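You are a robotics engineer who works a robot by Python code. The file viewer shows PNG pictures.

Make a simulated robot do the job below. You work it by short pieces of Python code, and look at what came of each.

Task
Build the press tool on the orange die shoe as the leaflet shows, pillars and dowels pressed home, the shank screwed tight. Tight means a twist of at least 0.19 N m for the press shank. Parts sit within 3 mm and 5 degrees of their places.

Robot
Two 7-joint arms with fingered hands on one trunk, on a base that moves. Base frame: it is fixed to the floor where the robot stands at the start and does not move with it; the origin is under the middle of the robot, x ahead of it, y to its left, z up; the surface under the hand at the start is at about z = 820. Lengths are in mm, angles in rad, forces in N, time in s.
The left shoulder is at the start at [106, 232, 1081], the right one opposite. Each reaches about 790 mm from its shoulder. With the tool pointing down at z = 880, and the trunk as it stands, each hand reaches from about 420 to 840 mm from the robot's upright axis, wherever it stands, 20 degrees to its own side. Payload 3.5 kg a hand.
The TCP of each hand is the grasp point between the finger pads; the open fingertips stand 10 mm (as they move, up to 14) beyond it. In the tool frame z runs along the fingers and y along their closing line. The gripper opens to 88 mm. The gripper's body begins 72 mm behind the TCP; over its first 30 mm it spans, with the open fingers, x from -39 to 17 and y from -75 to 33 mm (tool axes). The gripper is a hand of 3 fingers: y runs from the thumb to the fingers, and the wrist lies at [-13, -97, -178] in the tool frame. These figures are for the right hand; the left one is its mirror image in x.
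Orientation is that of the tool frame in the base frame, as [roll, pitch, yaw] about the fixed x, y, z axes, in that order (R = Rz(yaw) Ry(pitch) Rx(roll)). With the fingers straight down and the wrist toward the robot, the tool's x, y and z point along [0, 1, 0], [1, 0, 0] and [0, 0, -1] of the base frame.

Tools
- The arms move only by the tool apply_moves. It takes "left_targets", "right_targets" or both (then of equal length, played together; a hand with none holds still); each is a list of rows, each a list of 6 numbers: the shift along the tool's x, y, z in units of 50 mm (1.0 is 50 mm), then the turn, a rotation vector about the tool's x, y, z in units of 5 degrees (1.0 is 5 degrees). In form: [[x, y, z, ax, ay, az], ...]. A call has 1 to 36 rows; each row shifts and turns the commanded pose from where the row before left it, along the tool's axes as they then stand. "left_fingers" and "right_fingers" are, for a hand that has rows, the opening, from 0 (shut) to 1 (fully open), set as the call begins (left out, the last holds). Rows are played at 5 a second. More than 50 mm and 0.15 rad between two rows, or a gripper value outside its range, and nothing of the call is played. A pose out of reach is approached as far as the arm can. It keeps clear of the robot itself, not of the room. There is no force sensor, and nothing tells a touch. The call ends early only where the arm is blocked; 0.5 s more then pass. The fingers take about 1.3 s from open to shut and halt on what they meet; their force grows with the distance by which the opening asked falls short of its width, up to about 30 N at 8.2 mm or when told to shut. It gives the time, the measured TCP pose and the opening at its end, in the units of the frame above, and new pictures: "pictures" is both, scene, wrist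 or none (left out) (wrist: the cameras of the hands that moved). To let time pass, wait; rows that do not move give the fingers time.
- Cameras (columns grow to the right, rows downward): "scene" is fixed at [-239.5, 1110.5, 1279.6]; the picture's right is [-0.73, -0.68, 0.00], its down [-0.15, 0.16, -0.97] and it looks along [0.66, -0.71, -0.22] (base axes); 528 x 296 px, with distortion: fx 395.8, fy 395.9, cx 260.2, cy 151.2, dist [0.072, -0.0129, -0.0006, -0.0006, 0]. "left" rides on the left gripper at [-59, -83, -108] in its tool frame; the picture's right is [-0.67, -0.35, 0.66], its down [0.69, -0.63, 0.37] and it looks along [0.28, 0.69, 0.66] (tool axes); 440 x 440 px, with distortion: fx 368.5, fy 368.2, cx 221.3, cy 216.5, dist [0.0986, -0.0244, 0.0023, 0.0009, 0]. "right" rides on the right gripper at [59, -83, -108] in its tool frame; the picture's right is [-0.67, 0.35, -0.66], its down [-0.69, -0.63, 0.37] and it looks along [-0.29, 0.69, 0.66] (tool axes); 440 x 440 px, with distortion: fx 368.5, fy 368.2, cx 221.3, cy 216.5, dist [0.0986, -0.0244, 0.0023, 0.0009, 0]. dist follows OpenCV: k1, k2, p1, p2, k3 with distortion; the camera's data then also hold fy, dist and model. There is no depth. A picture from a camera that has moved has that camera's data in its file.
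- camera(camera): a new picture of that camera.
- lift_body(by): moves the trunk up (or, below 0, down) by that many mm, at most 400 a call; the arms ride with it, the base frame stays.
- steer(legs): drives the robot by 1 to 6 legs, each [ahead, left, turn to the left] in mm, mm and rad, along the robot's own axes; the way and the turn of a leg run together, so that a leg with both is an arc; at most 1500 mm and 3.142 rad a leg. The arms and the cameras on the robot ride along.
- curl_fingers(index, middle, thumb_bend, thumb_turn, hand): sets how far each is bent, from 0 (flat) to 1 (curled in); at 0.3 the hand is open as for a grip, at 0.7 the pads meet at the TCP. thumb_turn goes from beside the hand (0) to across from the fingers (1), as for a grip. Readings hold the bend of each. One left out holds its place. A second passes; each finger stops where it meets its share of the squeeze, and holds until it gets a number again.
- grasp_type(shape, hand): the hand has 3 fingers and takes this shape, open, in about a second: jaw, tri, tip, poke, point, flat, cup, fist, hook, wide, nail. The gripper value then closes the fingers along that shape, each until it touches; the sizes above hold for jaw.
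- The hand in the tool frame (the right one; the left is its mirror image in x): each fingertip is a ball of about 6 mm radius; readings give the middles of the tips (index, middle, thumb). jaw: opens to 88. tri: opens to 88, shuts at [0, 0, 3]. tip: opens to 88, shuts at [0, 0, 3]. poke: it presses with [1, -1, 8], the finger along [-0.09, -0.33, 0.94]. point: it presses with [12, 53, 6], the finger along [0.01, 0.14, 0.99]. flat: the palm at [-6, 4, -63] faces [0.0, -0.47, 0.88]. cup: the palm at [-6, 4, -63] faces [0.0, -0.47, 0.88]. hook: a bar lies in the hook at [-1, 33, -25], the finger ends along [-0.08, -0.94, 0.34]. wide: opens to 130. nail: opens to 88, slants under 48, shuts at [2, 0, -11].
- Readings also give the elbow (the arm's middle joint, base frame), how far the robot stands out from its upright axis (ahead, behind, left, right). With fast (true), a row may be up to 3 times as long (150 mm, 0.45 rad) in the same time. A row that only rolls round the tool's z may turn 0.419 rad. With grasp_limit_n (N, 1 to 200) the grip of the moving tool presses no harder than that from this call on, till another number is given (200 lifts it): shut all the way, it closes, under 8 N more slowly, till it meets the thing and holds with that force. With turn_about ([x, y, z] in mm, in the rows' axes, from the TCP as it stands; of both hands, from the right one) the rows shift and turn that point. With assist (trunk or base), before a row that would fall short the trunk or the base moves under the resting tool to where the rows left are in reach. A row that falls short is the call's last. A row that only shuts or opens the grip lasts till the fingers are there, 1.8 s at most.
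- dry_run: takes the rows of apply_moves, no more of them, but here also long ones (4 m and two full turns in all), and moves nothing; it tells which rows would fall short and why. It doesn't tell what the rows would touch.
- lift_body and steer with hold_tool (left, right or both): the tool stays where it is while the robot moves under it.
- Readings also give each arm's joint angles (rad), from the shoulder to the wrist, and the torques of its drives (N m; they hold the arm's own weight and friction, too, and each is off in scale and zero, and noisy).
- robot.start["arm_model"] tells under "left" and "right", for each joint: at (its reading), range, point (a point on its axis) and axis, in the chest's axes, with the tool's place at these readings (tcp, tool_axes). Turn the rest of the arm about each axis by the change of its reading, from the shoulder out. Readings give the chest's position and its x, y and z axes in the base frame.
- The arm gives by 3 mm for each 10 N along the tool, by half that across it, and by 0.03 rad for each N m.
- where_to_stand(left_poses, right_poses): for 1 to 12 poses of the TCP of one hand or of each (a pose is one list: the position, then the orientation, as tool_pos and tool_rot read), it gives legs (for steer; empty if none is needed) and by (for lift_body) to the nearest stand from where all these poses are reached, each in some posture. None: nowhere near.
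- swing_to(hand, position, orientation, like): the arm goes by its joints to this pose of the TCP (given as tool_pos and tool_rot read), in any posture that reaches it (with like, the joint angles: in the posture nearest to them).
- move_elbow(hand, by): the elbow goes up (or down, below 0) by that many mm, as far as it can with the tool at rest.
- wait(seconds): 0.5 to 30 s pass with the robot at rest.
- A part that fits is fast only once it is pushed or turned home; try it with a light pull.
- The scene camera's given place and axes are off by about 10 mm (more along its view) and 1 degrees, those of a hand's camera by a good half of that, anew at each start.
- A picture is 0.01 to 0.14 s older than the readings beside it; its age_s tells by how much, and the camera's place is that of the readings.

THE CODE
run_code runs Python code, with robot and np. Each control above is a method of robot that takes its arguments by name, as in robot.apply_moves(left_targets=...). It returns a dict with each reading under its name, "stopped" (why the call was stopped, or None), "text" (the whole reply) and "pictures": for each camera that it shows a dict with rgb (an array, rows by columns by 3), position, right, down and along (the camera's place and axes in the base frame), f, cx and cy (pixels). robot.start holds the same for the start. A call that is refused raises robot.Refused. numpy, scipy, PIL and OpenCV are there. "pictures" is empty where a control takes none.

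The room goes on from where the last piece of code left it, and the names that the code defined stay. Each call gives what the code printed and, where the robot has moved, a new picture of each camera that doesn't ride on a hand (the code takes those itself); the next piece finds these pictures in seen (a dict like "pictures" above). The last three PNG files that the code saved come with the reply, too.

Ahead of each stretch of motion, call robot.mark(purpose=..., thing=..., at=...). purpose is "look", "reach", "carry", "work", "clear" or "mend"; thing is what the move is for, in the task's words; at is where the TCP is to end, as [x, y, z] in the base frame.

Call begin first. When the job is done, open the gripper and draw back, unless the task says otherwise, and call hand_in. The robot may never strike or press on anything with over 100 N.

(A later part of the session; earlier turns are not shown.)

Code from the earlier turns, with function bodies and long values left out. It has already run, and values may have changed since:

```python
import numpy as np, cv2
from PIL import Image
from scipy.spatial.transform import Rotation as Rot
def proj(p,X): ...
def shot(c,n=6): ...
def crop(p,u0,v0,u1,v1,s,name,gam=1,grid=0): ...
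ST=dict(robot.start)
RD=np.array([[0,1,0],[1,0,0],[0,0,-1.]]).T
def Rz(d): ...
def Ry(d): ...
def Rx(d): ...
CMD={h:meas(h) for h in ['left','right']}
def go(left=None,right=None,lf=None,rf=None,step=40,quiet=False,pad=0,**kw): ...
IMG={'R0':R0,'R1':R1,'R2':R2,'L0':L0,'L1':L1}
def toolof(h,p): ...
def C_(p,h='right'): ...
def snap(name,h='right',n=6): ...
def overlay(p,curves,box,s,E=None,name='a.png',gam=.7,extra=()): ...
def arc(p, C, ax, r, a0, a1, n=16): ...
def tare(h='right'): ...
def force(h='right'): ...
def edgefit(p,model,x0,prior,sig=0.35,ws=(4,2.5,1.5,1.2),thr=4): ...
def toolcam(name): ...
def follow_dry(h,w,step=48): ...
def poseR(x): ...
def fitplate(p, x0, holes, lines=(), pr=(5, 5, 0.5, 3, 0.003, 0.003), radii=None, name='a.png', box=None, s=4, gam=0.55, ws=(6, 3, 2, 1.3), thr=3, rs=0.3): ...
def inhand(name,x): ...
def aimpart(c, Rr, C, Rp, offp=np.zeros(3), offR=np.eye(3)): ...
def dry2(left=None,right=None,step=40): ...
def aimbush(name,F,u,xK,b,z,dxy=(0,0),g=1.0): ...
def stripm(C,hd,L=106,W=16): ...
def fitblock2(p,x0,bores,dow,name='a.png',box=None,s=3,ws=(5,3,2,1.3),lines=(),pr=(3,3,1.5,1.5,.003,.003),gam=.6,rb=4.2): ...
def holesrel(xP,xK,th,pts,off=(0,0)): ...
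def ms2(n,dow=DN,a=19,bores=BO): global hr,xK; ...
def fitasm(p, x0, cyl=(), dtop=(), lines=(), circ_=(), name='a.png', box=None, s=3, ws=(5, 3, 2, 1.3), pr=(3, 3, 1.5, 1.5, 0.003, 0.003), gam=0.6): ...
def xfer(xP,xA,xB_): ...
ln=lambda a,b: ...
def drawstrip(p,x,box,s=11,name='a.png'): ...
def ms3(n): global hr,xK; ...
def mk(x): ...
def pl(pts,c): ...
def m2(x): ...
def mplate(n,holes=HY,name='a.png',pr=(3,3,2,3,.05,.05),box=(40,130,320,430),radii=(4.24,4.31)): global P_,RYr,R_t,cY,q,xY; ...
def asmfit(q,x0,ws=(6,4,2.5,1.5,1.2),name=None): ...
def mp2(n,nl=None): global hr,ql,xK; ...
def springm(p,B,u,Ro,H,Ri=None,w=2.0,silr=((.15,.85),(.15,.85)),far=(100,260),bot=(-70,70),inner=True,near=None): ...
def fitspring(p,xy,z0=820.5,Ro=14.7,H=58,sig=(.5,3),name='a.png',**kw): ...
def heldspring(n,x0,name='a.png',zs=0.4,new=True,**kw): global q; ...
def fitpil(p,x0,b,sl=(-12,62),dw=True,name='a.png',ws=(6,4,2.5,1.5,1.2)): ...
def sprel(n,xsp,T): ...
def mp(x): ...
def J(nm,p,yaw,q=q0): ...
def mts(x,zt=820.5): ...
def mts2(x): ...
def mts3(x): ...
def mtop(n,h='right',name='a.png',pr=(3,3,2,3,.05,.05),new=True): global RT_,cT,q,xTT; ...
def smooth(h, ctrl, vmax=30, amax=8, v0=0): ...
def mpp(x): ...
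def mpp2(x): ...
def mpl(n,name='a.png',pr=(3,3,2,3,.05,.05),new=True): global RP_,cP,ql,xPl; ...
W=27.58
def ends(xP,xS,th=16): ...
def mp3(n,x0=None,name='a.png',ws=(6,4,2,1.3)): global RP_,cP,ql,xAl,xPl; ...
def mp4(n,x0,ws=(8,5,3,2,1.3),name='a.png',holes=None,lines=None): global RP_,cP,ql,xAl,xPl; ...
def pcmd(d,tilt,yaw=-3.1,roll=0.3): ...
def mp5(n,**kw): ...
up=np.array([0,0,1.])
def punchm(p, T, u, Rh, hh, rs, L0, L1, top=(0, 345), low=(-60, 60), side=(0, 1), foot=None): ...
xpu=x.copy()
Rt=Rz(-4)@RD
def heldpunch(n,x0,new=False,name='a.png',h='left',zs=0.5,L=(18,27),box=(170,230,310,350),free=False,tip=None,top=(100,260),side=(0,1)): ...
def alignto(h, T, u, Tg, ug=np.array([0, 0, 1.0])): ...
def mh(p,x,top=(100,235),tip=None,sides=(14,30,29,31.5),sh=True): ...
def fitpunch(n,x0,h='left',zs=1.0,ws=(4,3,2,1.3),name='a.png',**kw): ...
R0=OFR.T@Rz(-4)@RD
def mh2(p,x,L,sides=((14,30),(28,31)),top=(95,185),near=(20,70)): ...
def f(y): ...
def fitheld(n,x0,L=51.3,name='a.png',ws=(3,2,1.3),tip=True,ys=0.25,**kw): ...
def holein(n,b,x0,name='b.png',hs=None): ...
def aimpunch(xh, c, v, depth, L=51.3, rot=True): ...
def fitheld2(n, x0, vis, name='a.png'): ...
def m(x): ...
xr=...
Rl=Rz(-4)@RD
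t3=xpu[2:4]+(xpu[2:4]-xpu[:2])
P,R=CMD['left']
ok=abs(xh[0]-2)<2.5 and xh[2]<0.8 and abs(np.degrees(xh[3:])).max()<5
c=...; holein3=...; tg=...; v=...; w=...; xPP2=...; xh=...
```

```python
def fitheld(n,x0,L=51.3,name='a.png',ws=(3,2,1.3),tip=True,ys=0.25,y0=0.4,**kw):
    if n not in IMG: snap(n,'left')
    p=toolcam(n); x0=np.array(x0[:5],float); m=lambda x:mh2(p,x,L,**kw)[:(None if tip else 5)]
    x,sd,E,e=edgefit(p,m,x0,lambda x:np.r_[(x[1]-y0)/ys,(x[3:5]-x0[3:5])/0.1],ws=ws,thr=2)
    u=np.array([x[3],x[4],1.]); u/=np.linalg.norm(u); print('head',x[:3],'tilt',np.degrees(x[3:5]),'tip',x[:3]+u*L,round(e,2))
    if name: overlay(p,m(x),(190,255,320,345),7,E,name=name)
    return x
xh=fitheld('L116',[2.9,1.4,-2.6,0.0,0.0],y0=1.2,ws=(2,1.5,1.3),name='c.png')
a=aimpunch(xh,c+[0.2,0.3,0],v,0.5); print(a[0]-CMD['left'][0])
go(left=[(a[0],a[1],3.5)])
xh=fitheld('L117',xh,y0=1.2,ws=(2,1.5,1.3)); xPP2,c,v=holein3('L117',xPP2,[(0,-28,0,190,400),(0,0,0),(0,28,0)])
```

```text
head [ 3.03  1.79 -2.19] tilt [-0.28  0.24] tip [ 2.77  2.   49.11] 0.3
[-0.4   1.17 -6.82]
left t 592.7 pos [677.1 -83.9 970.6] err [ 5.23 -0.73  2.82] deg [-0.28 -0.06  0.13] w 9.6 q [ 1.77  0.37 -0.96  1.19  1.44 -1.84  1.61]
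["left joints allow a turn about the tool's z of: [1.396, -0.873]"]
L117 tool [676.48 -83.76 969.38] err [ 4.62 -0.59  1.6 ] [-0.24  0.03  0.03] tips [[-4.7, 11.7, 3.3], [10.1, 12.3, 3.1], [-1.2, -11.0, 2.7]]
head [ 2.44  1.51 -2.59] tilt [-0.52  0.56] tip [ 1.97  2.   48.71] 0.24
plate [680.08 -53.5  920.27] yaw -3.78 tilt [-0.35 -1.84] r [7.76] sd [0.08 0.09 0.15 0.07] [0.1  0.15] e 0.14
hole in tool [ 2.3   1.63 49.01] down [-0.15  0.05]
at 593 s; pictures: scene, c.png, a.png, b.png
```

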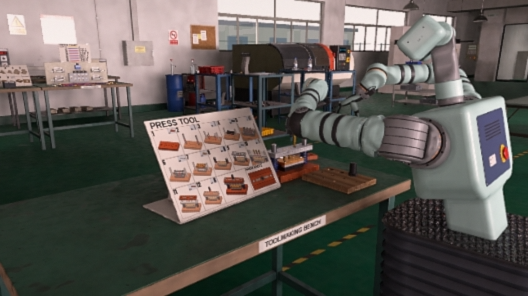

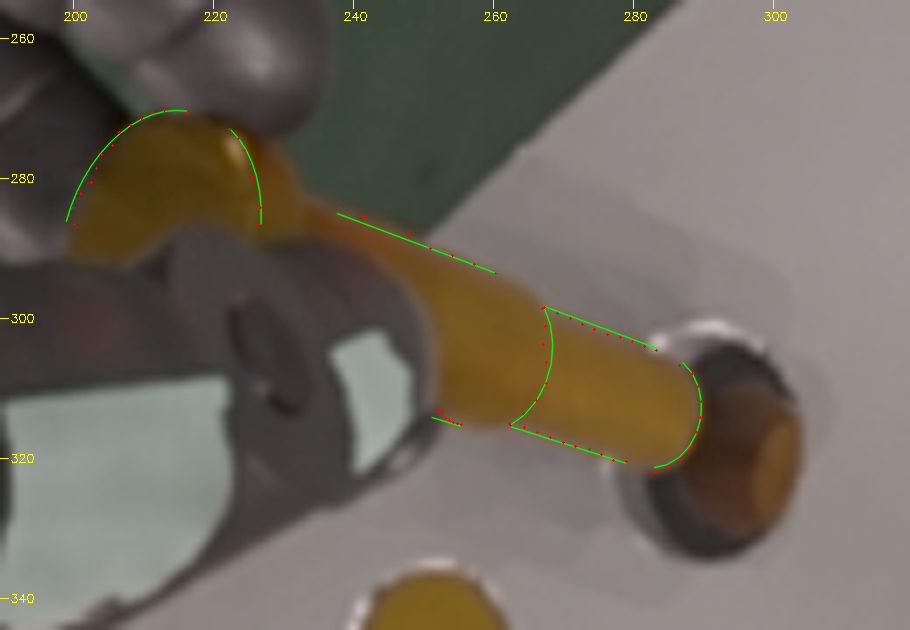

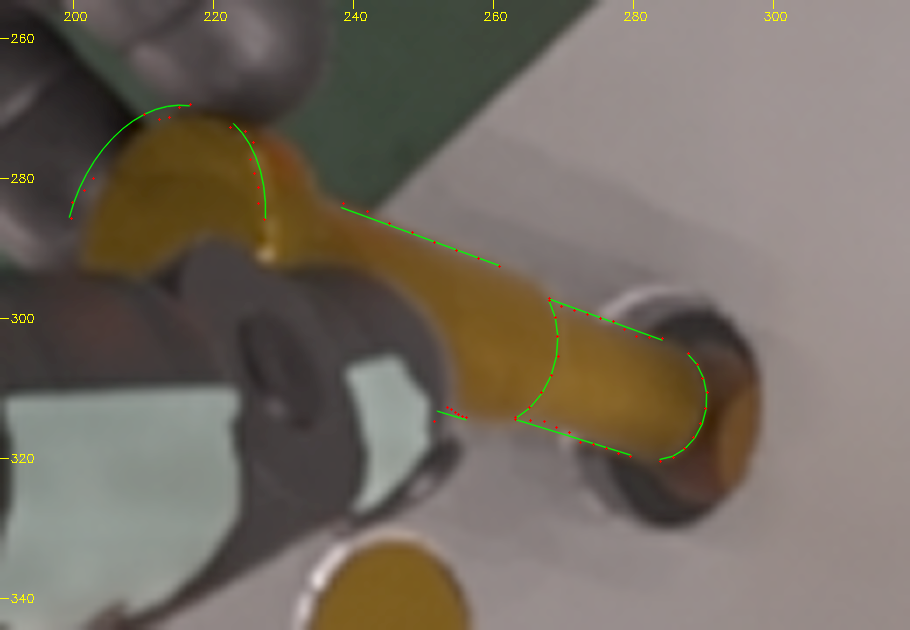

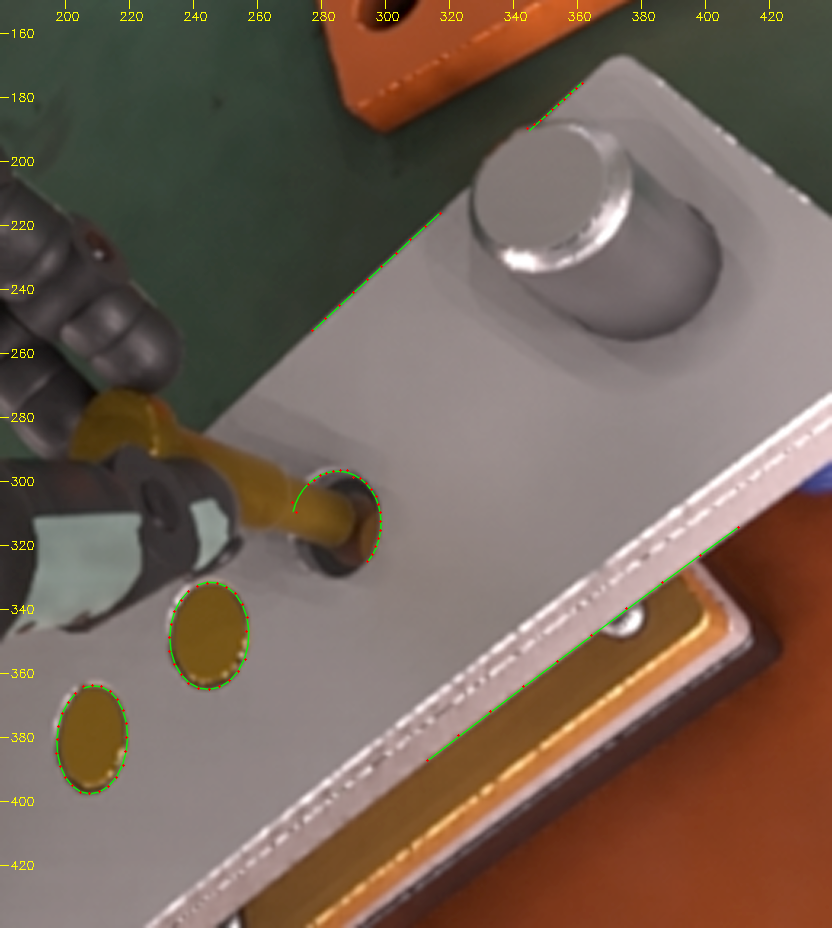

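```python
a=aimpunch(xh,c+[0.1,0.2,0],v,19,rot=False); b=aimpunch(xh,c+[0.1,0.2,0],v,29,rot=False)
go(left=[(a[0],a[1],7),(b[0],b[1],3.5)]); force('left'); print(ST['left_fingertips'])
x2=fitheld2('L118',xh,24); xPP2,c,v=holein3('L118',xPP2,[(0,-28,0,190,300),(0,28,0)])
```

```text
left t 594.4 pos [676.8 -84.3 942.6] err [ 5.06 -1.7   4.11] deg [-0.17 -0.07  0.13] w 10.8 q [ 1.72  0.36 -0.99  1.21  1.38 -1.8   1.61]
["left joints allow a turn about the tool's z of: [1.571, -0.873]"]
force on thing ~ [-1.4  0.7  1.4] dtau [ 0.87 -0.11  0.03  0.37  0.   -0.14 -0.02]
[[-5.0, 9.8, 3.0], [10.1, 12.3, 3.1], [-0.6, -8.3, 2.0]]
L118 tool [675.84 -83.86 941.63] err [ 4.11 -1.26  3.15] [-0.22  0.    0.01] tips [[-5.0, 9.8, 3.0], [10.1, 12.3, 3.1], [-0.6, -8.3, 2.0]]
head [ 2.85  1.61 -2.41] tilt [-3.04 -2.25] 0.22
plate [679.49 -53.25 920.56] yaw -3.76 tilt [-0.22 -1.55] r [7.78] sd [0.09 0.1  0.13 0.08] [0.09 0.15] e 0.18
hole in tool [ 2.72  1.63 21.02] down [-0.18  0.03]
at 594 s; pictures: scene, a.png, b.png
```

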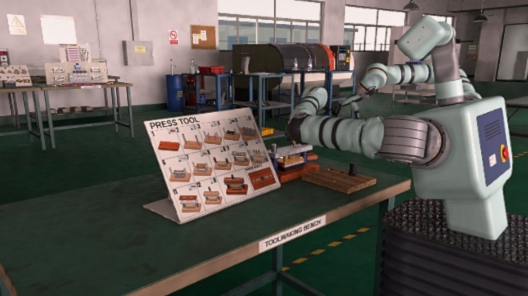

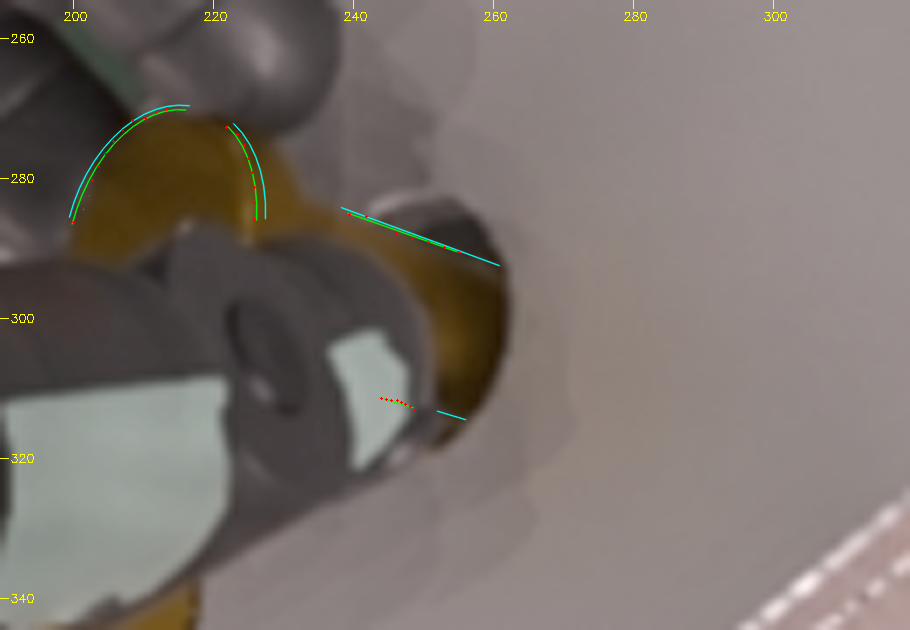

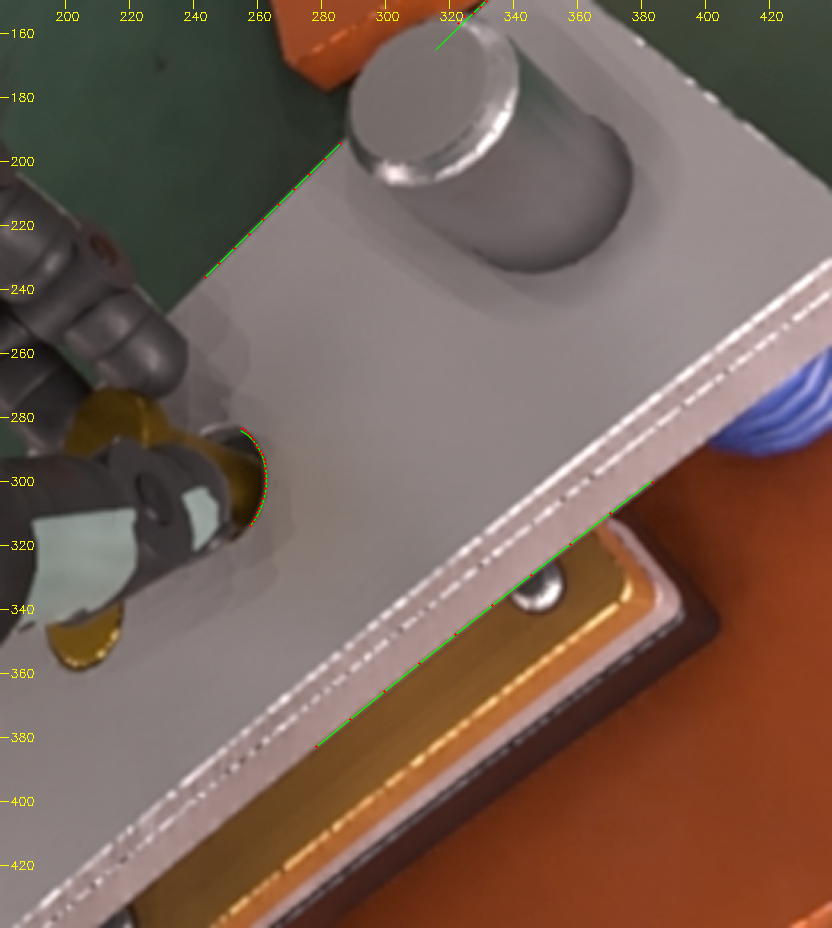

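```python
P,R=CMD['left']
go(left=[(P+[0,0,-10.0],None,5)],quiet=True); force('left')
robot.mark(purpose="clear",thing="punch",at=[672,-84,962])
go(left=[(CMD['left'][0],None)],lf=0.3,quiet=True)
go(left=[(P+[-6,0,22],R0,16)])
ql=snap('L119','left'); crop(ql,160,200,360,400,4.5,'a.png',gam=.7,grid=10);
```

```text
["left joints allow a turn about the tool's z of: [1.571, -0.873]"]
force on thing ~ [-0.5  0.7  0.3] dtau [ 0.19 -0.25  0.02 -0.23 -0.04 -0.2  -0.03]
["left joints allow a turn about the tool's z of: [1.571, -0.873]"]
left t 597.9 pos [671.5 -82.  963.9] err [5.76 0.6  3.41] deg [-0.28  0.13  0.13] w 27.3 q [ 1.75  0.37 -0.97  1.23  1.43 -1.86  1.64]
["left joints allow a turn about the tool's z of: [1.571, -0.873]"]
L119 tool [670.26 -83.52 963.66] err [ 4.53 -0.92  3.18] [-0.14  0.08  0.07] tips [[-5.4, 19.2, 2.4], [8.8, 19.8, 3.5], [0.2, -19.7, 2.1]]
at 598 s; pictures: scene, a.png
```

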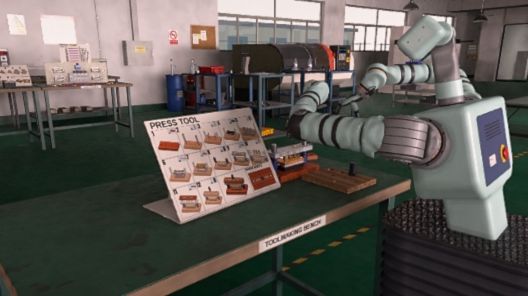

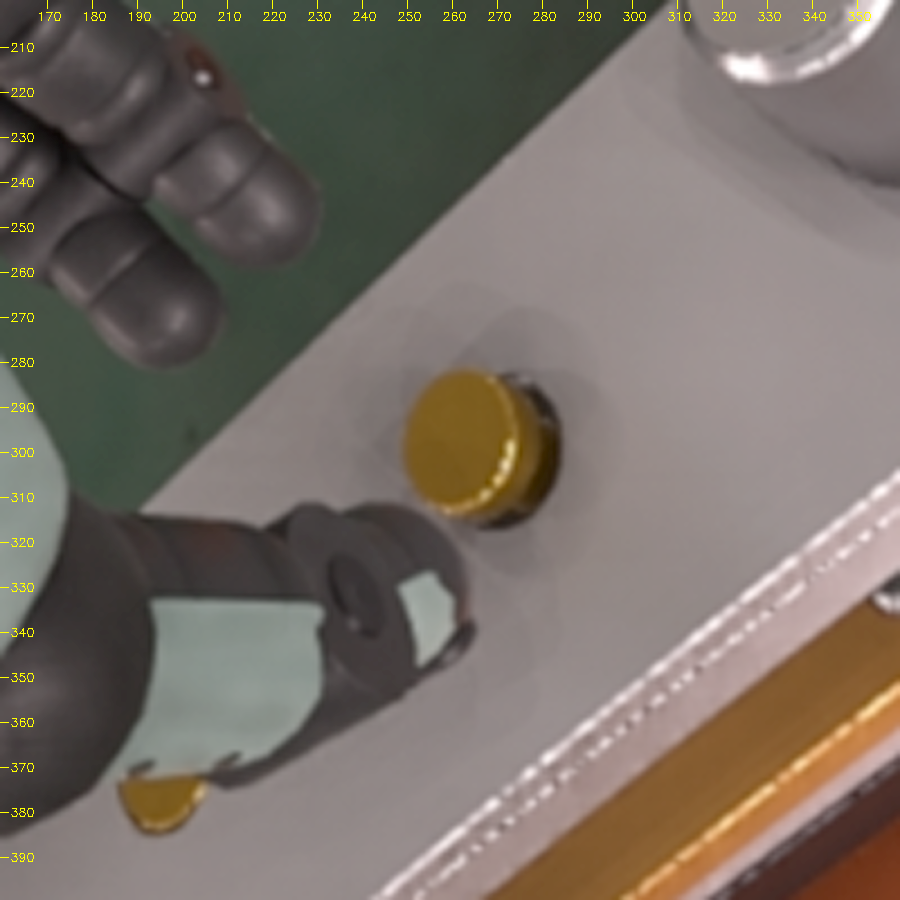

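```python
xPP2,c,v=holein3('L119',xPP2,[(0,-28,0,170,280),(0,28,0,120,220)],name='b.png')
p=toolcam('L119'); q6=snap('R227')
xr6=fitplate(q6,xr[:6],[(0,0,0)],lines=[((W,-50,0),(W,-10,0)),((-W-.5,-70,-16),(-W-.5,0,-16)),((-20,-105,-16),(20,-105,-16))],radii=[xr[6]],pr=(1,1,.1,.05,.0003,.0003),ws=(2,1.3),name=None,rs=.01)
Hc=xr6[:3]+poseR(xr6)@[0,-28,0]
for zt in (6,7,8):
    mm=lambda y:[arc(q6,Hc+[y[0],y[1],zt-0.2],up,7.3,95,265,14),arc(q6,Hc+[y[0],y[1],zt-0.75],up,7.5,-70,70,12)]
    y,sd,E,e=edgefit(q6,mm,[0,0.],lambda y:np.zeros(1),ws=(3,2,1.3),thr=2)
    x0=np.r_[c-v*zt,v[:2]]
    x,sd,E2,e2=edgefit(p,m,x0,lambda x:np.r_[(x[2]-x0[2])/0.01,(x[3:]-x0[3:])/0.01],ws=(3,2,1.3),thr=2)
    print(zt,'right cam (tool axes)',(Rl.T@np.r_[y,0])[:2],round(e,2),'left cam',(x[:3]-x0[:3])[:2])
    if zt==7: overlay(q6,mm(y),(100,30,140,70),20,E,name='a.png'); overlay(p,m(x),(235,265,305,330),12,E2,name='c.png',extra=[arc(p,c,-v,7.75,-100,100,20)])
```

```text
plate [679.67 -53.74 921.65] yaw -3.75 tilt [-0.16 -1.46] r [7.84] sd [0.11 0.1  0.16 0.1 ] [0.11 0.15] e 0.11
hole in tool [ 2.15  7.43 41.99] down [-0.26  0.  ]
R227 tool [ 556.67 -247.78 1010.31] err [ 4.67 -2.78  0.31] [ 0.   -0.24 -0.2 ] tips [[4.9, 43.0, 4.1], [-9.1, 42.6, 3.0], [0.9, -43.3, 2.7]]
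plate [680.71 -52.93 920.86] yaw -3.84 tilt [-0.06 -0.12] r [7.73] sd [0.12 0.09 0.09 0.05] [0.02 0.02] e 0.15
6 right cam (tool axes) [0.85 1.01] 0.16 left cam [0.98 0.94]
7 right cam (tool axes) [ 0.03 -0.1 ] 0.2 left cam [0.51 0.25]
8 right cam (tool axes) [-0.8  -1.22] 0.23 left cam [ 0.07 -0.4 ]
at 598 s; pictures: b.png, a.png, c.png
```

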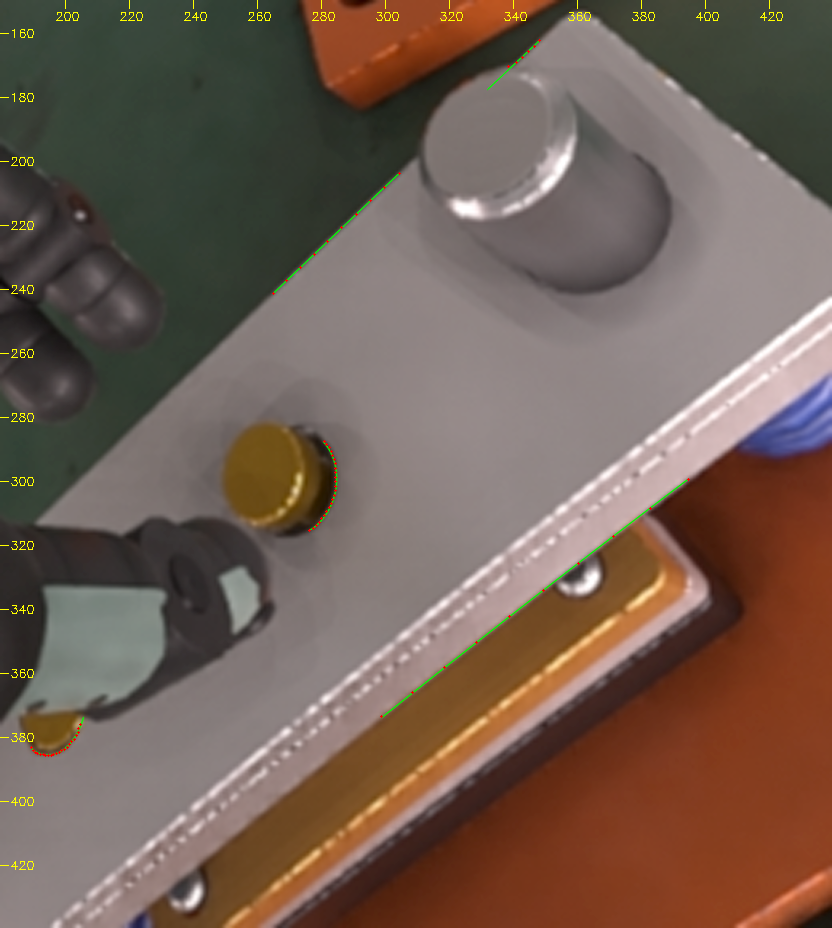

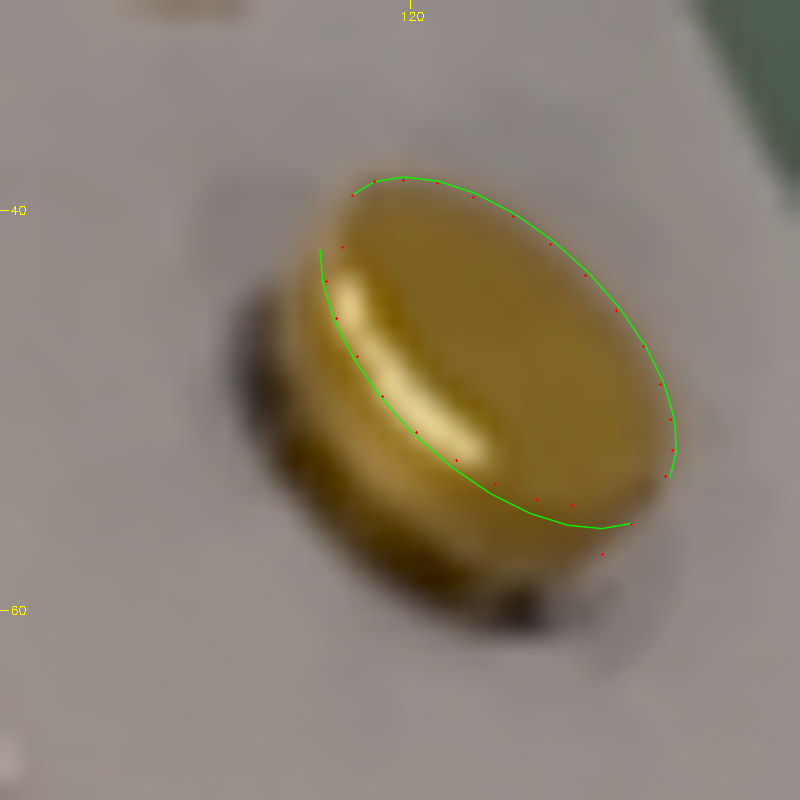

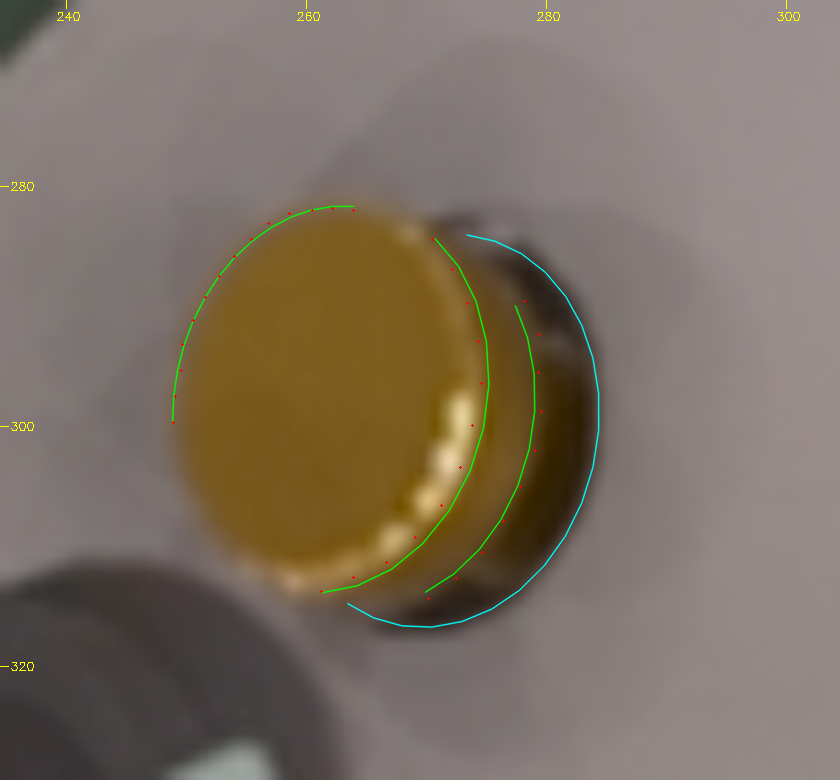

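```python
robot.mark(purpose="work",thing="punch",at=[661,-63,931])
P,R=CMD['left']; Pn=P+R@(c-np.array([-21.6,19.2,11.3]))
go(left=[(Pn+[0,0,12],None,20),(Pn+[0,0,3],None,9),(Pn,None,3),(Pn+R@[-2,0,0.3],None,2),(Pn+R@[-5.0,0,0.3],None,0.75)],quiet=True); force('left')
ql=snap('L120','left'); crop(ql,170,170,330,320,6,'a.png',gam=.7,grid=10);
```

```text
["left joints allow a turn about the tool's z of: [1.745, -1.222]"]
force on thing ~ [-0.2 -0.3  0.3] dtau [ 0.2  -1.13  0.32 -0.14 -0.01 -0.13  0.06]
L120 tool [657.8  -63.54 933.45] err [ 2.47 -0.66  3.84] [-0.27  0.14  0.02] tips [[-5.4, 19.2, 2.4], [8.8, 19.8, 3.5], [0.2, -19.7, 2.1]]
at 600 s; pictures: scene, a.png
```

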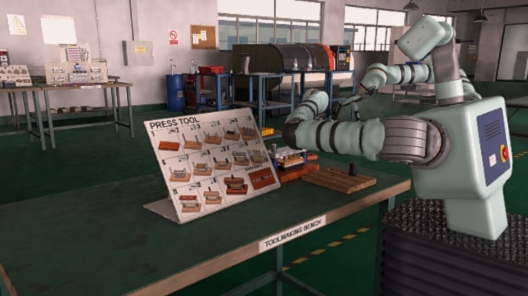

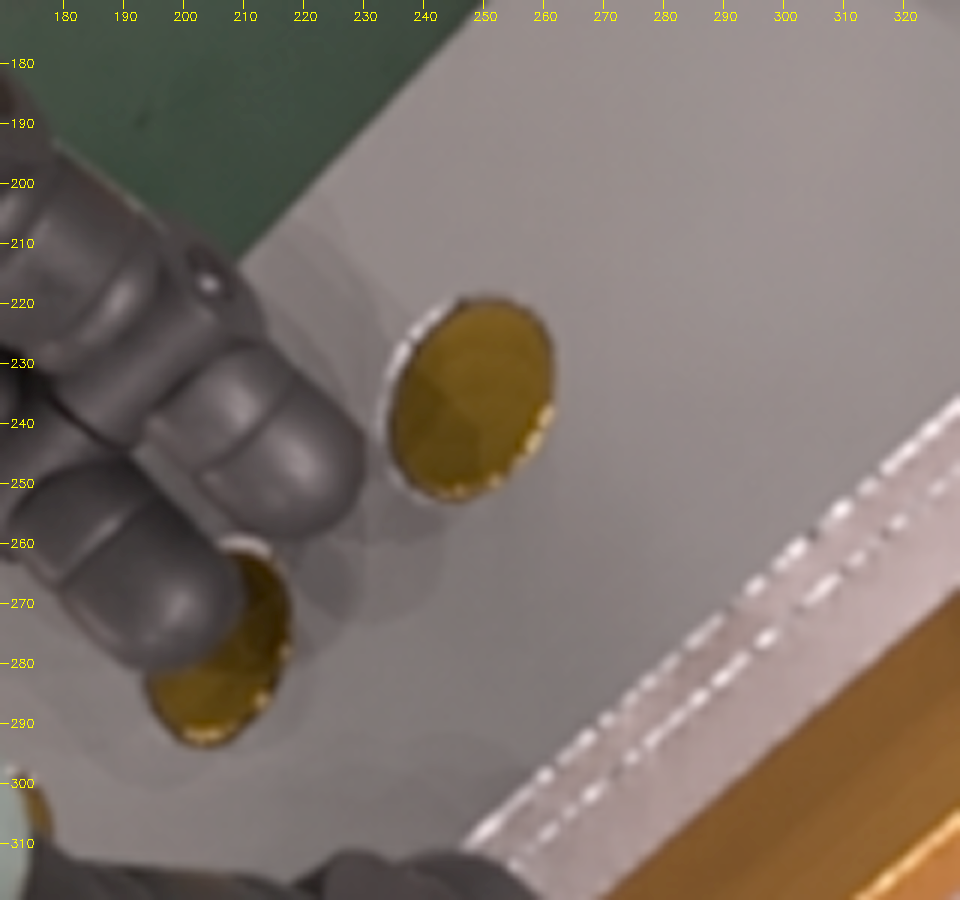

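```python
pL=toolcam('L120')
Rv=Rz(-25)@RD; Pv=np.array([552,135,1010.])
print(proj(pL,(np.array([[685,31,950],[685,31,921],[660,55,921],[712,50,975],[679,-53,921]])-Pv)@Rv).round(0))
P,R=CMD['left']
wl=smooth('left',[(P+[-12,5,35],None),((590,50,1005),Rz(-15)@RD),(Pv,Rv)],vmax=38,amax=12)
RT=Rz(-23.7)@RD
wr=smooth('right',[((700,-245,975),Rz(-5)@RD),((787,-223,897),RT)],vmax=38,amax=12)
print(len(wl),len(wr),dry2(wl,wr))
```

```text
[[231. 113.]
 [253. 133.]
 [261. 164.]
 [178. 115.]
 [306.  41.]]
9 10 (10, 'every row is in reach\nleft fingertips at the last pose, as now bent (base frame): [[572.0, 122.0, 1009.0], [578.0, 134.0, 1009.0], [538.0, 143.0, 1010.0]]\nright fingertips at the last pose, as now bent (base frame): [[833.0, -237.0, 896.0], [828.0, -249.0, 896.0], [752.0, -206.0, 897.0]]')
at 600 s; pictures: scene
```

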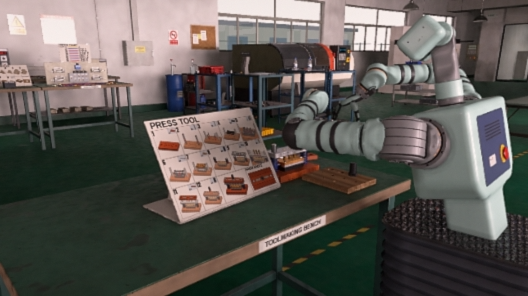

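```python
robot.mark(purpose="reach",thing="top shoe",at=[791,-226,832])
go(left=wl,right=wr,rf=0.85,lf=0.55,grasp_limit_n=200)
q=snap('R228'); ql=snap('L121','left')
Wt=27.61
xTop=fitplate(q,np.r_[792,-225,836.2,-23.7,0,0],[(0,0,0),(0,-85,1),(0,85,1)],lines=[((Wt,80,0),(Wt,20,0)),((-Wt,75,0),(-Wt,15,0))],radii=[6.24,10.21],pr=(5,5,2,3,.003,.003),ws=(8,4,2,1.3),name='a.png',box=(0,100,330,440),s=2.5,rs=.05); inhand('R228',xTop)
Image.fromarray(IMG['L121']['rgb']).resize((880,880),Image.BICUBIC).save('b.png')
sc=shot('scene'); crop(sc,250,90,370,200,8,'c.png',gam=.7);
```

```text
left t 603.2 pos [ 559.3  134.1 1011.8] err [ 7.3 -0.9  1.8] deg [-0.32 -0.14 -0.03] w 47.1 q [ 1.38  1.15 -0.57  2.04  1.89 -1.84  1.27]
right t 603.2 pos [ 791.9 -223.9  899.1] err [ 4.9 -0.9  2.1] deg [-0.33  0.11 -0.01] w 74.6 q [ 1.88  0.68 -1.65  0.87 -2.19  1.28 -2.36]
["left joints allow a turn about the tool's z of: [1.571, -1.92]", "right joints allow a turn about the tool's z of: [0.349, -0.524]"]
R228 tool [ 792.08 -224.07  898.96] err [ 5.08 -1.07  1.96] [-0.34  0.18  0.06] tips [[4.9, 43.0, 4.1], [-9.1, 42.6, 3.0], [0.9, -43.3, 2.7]]
L121 tool [ 556.93  134.76 1011.09] err [ 4.93 -0.24  1.09] [-0.39 -0.06 -0.21] tips [[-4.2, 29.6, 3.0], [8.8, 29.8, 2.9], [0.6, -31.2, 2.1]]
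plate [ 793.89 -226.79  835.62] yaw -23.87 tilt [ 0.02 -0.07] r [ 6.18 10.16] sd [0.07 0.08 0.16 0.06] [0.12 0.13] e 0.24
in tool [-1.34  2.78 63.35] rel [-0.08  0.43  0.24]
at 603 s; pictures: scene, a.png, b.png, c.png
```

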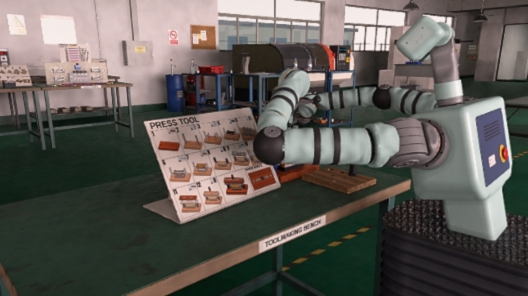

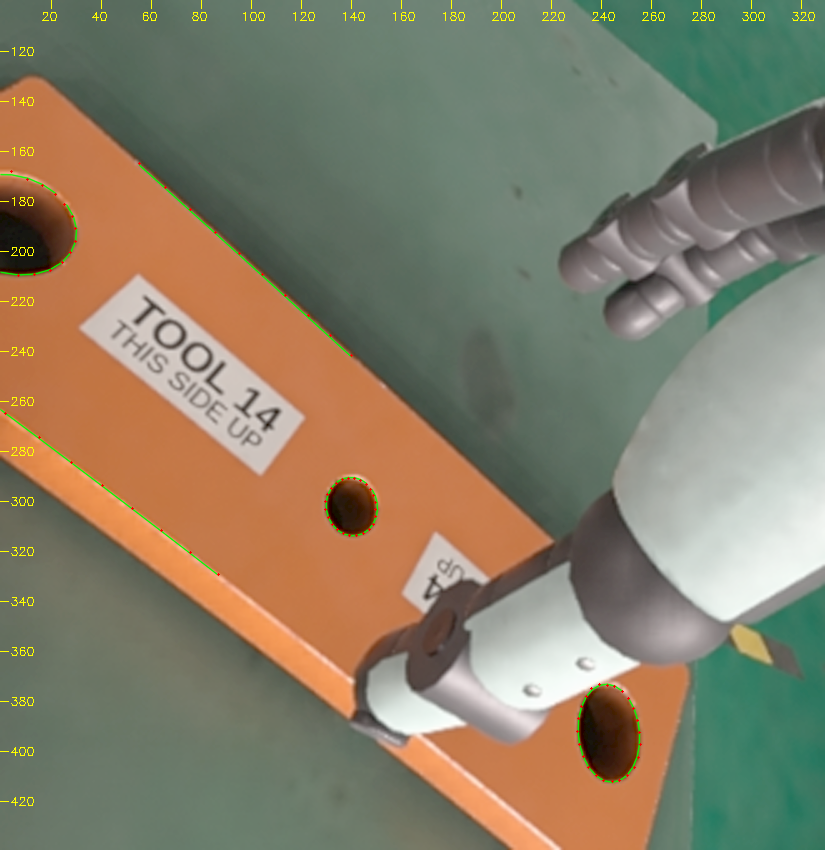

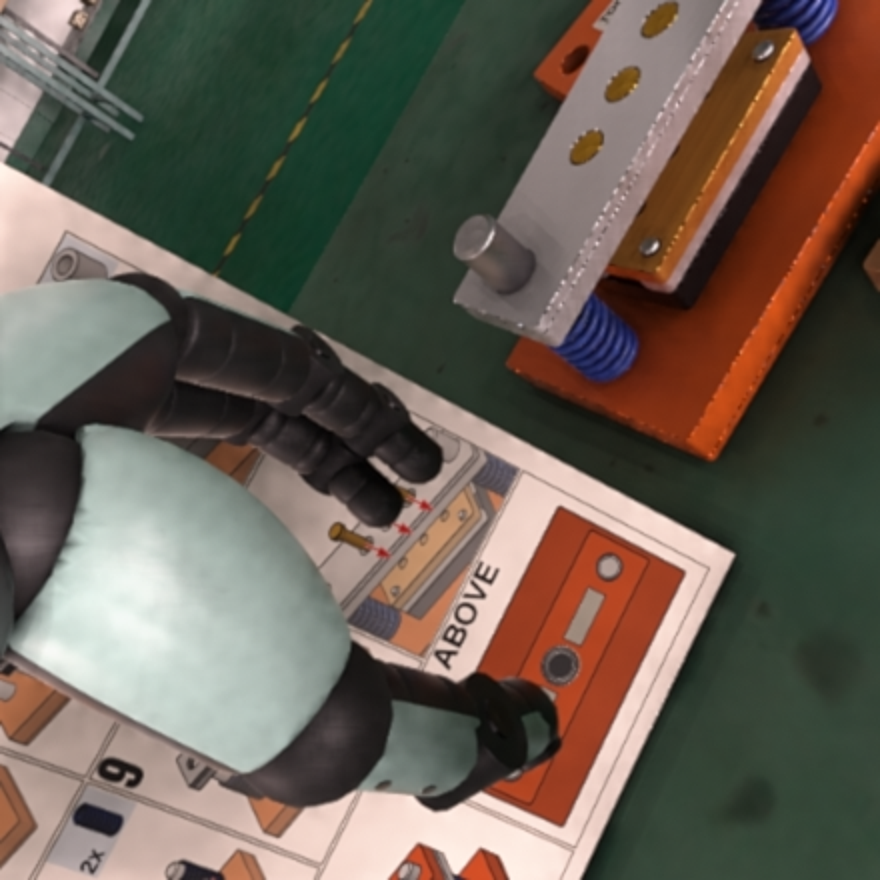

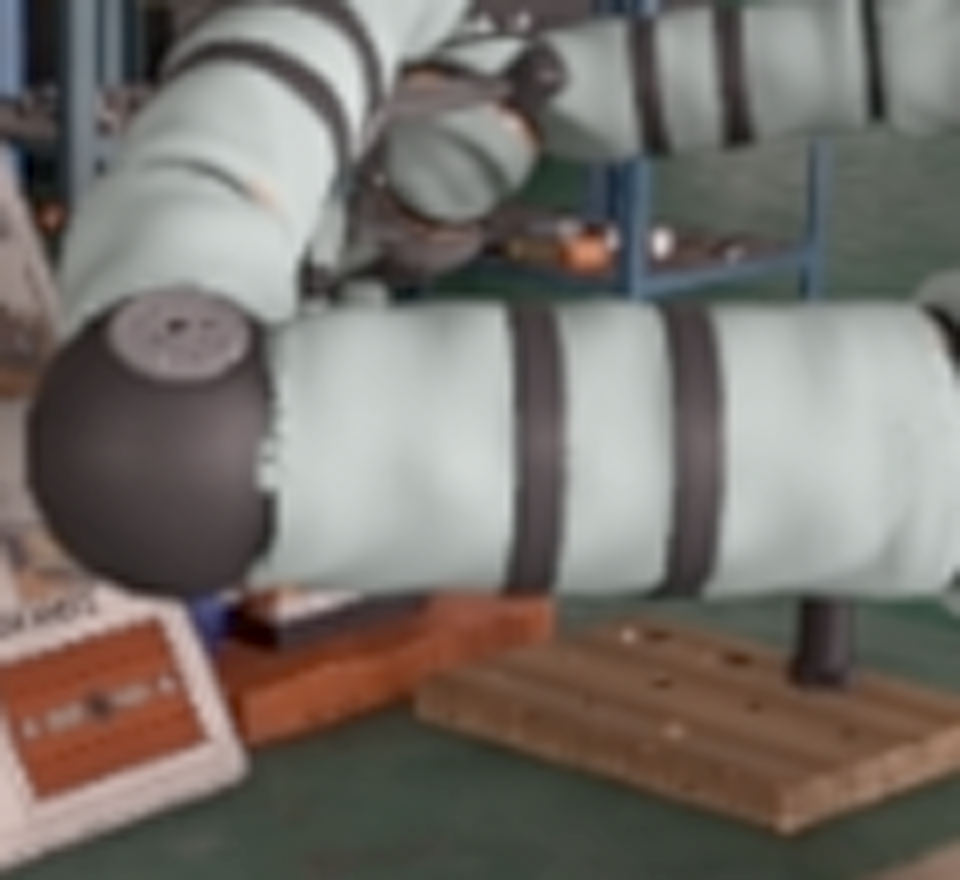

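```python
P,R=CMD['right']; tare()
cT,RT_=inhand('R228',xTop)
tg=P+R@(cT-np.array([-0.9,1.2,-3.6]))
print(follow_dry('right',[(tg,None,30)])[1][:50])
go(right=[(tg+[0,0,40],None,25),(tg+[0,0,12],None,15),(tg,None,6)]); force()
cT=np.array([-0.9,1.2,-3.6]); mtop('R229',pr=(3,3,2,3,.004,.004)); print(ST['right_fingertips'])
```

```text
in tool [-1.34  2.78 63.35] rel [-0.08  0.43  0.24]
every row is in reach
right fingertips at the last
right t 604.7 pos [ 793.9 -225.1  832.5] err [ 5.63 -1.06  2.45] deg [-0.33  0.11 -0.01] w 74.6 q [ 1.77  0.62 -1.66  0.8  -2.21  1.17 -2.29]
["right joints allow a turn about the tool's z of: [0.349, -0.524]"]
force on thing ~ [ 0.8 -0.  -1. ] dtau [-0.66  0.02  0.04 -0.05  0.01 -0.05  0.01]
R229 tool [ 793.72 -225.52  833.51] err [ 5.45 -1.48  3.46] [-0.36  0.26 -0.06] tips [[4.9, 43.0, 4.1], [-9.1, 42.6, 3.0], [0.9, -43.3, 2.7]]
plate [ 793.07 -226.33  836.  ] yaw 336.05 tilt [ 0.01 -0.11] r [ 6.21 10.29] sd [0.09 0.08 0.13 0.15] [0.19 0.11] e 0.33
in tool [-1.02 -0.28 -2.48] rel [-0.19  0.48  0.19]
[[4.9, 43.0, 4.1], [-9.1, 42.6, 3.0], [0.9, -43.3, 2.7]]
at 605 s; pictures: scene, a.png
```

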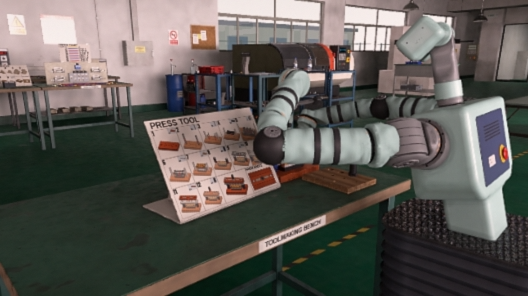

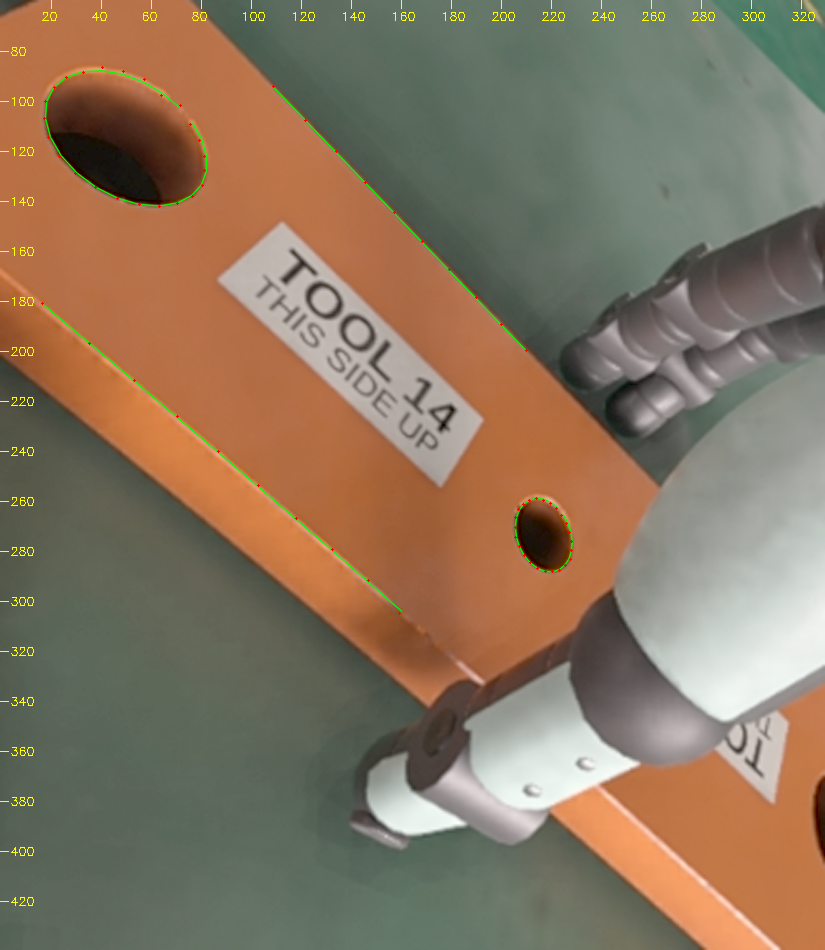

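```python
P,R=CMD['right']
go(right=[(P+R@[0,-1.0,1.7],None)],quiet=True)
go(right=[(CMD['right'][0],None)],rf=0.0,pad=4,grasp_limit_n=200); print(ST['right_fingertips'],ST['right_bend']); tare()
cT=cT+[0,2.5,-1.7]; mtop('R230',pr=(3,3,2,3,.004,.004))
```

```text
["right joints allow a turn about the tool's z of: [0.349, -0.524]"]
right t 607.6 pos [ 791.5 -224.7  831.1] err [ 4.15 -1.07  2.75] deg [-0.25  0.15  0.16] w 42.9 q [ 1.76  0.62 -1.66  0.81 -2.21  1.17 -2.28]
["right joints allow a turn about the tool's z of: [0.349, -0.524]"]
[[4.3, 31.7, 3.6], [-10.1, 31.7, 2.9], [0.1, -30.3, 2.7]] [0.47, 0.47, 0.57, 1.0]
R230 tool [ 792.28 -223.54  831.51] err [4.92 0.09 3.16] [-0.35  0.24  0.21] tips [[4.3, 31.7, 3.6], [-10.1, 31.7, 2.9], [0.1, -30.3, 2.7]]
plate [ 792.97 -225.82  836.61] yaw 336.27 tilt [-0.05 -0.07] r [ 6.23 10.21] sd [0.09 0.08 0.13 0.16] [0.19 0.11] e 0.34
in tool [-1.85  1.54 -5.09] rel [-0.17  0.4   0.24]
at 608 s; pictures: scene, a.png
```

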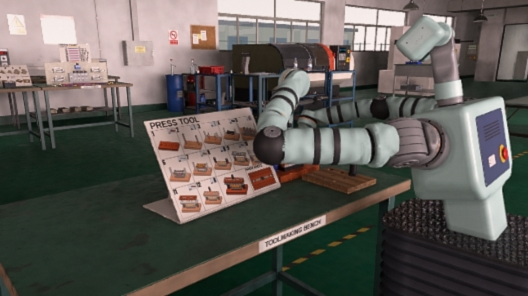

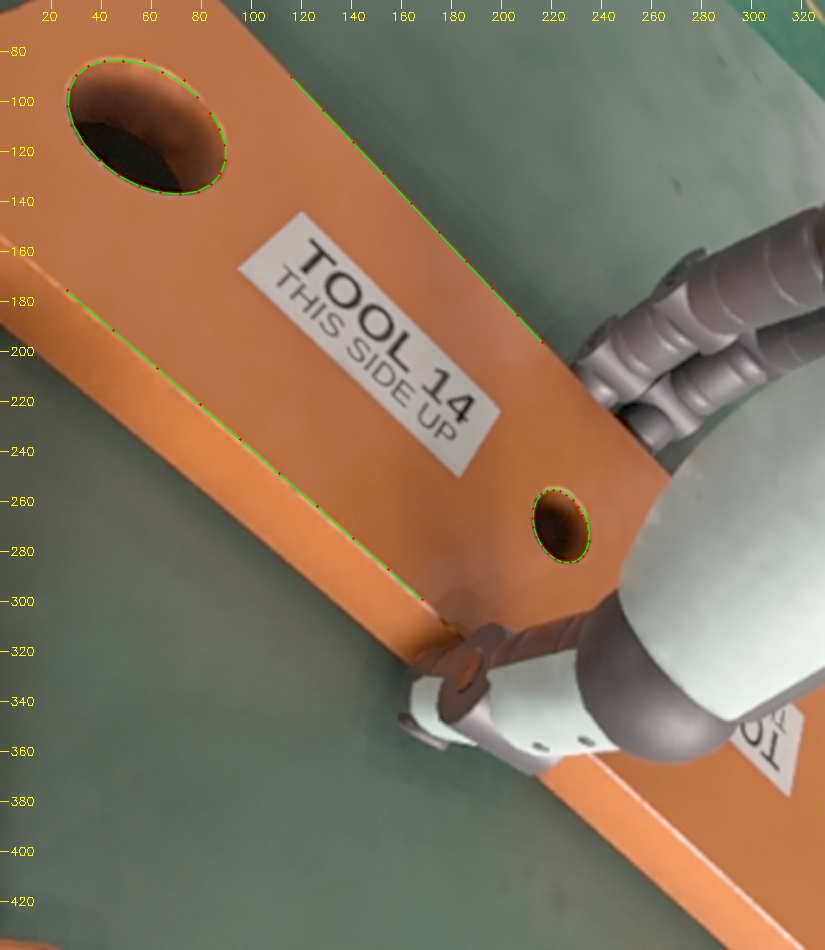

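```python
robot.mark(purpose="carry",thing="top shoe",at=[679,-53,933])
P,R=CMD['right']
TOPR_=np.array([680.3,-53.0,950.3]); OFFr=np.array([4.8,-1.2,1.5]); OFRr=Rot.from_rotvec(np.radians([-0.3,0.1,0.0])).as_matrix()
def tcmd(d,tilt,yaw=-3.8,roll=0.0):
    Rp=Rz(yaw)@Rx(roll)@Ry(tilt); F=TOPR_+Rz(-3.8)@np.array(d,float); return aimpart(cT,RT_,F+Rp[:,2]*16,Rp,offp=OFFr,offR=OFRr)
cT=cT+[0,0.5,1.0]
a=tcmd((-1.5,0,19),-7); print(a[0])
w=smooth('right',[(P+[-1,1,35],None),((780,-212,940),Rz(-21)@RD),((745,-158,985),Rz(-14)@Ry(-3)@RD),((697,-85,987),Rz(-7)@Ry(-6)@RD),a],vmax=34,amax=8)
print(follow_dry('right',w)[0:2])
go(right=w); force(); tare(); print(ST['right_fingertips'])
mtop('R231',pr=(3,3,3,3,.1,.1)); ql=snap('L122','left'); crop(ql,160,0,400,200,4,'b.png',gam=.7,grid=20); Image.fromarray(IMG['R231']['rgb']).resize((880,880),Image.BICUBIC).save('c.png')
```

```text
[670.64 -49.66 979.37]
(13, 'every row is in reach\nright fingertips at the last pose, as now bent (base frame): [[708.0, -48.0, 982.0], [707.0, -62.0, 982.0], [646.0, -48.0, 974.0]]')
right t 610.8 pos [675.3 -49.7 979.5] err [ 4.66 -0.04  0.13] deg [-0.27  0.19 -0.05] w 40.9 q [ 2.16  0.71 -1.67  1.52 -2.33  1.41 -2.08]
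["right joints allow a turn about the tool's z of: [1.396, -0.698]"]
force on thing ~ [ 0.   1.2 12.5] dtau [ 5.04  1.94  5.37 -2.88 -1.11 -0.71  0.02]
[[3.9, 30.9, 3.6], [-9.4, 31.7, 3.7], [-1.1, -31.3, 2.7]]
R231 tool [677.31 -48.77 981.12] err [6.68 0.9  1.75] [-0.29  0.23 -0.04] tips [[3.9, 30.9, 3.6], [-9.4, 31.7, 3.7], [-1.1, -31.3, 2.7]]
plate [678.21 -51.01 983.84] yaw 356.60 tilt [ 0.94 -7.23] r [ 6.18 10.2 ] sd [0.14 0.08 0.13 0.26] [0.3  0.16] e 0.29
in tool [-2.2   1.35 -2.56] rel [-0.45  1.82 -0.11]
L122 tool [ 558.84  135.5  1009.57] err [ 6.84  0.5  -0.43] [-0.31 -0.04 -0.05] tips [[-4.2, 29.6, 3.0], [8.8, 29.8, 2.9], [0.6, -31.2, 2.1]]
at 611 s; pictures: scene, a.png, b.png, c.png
```

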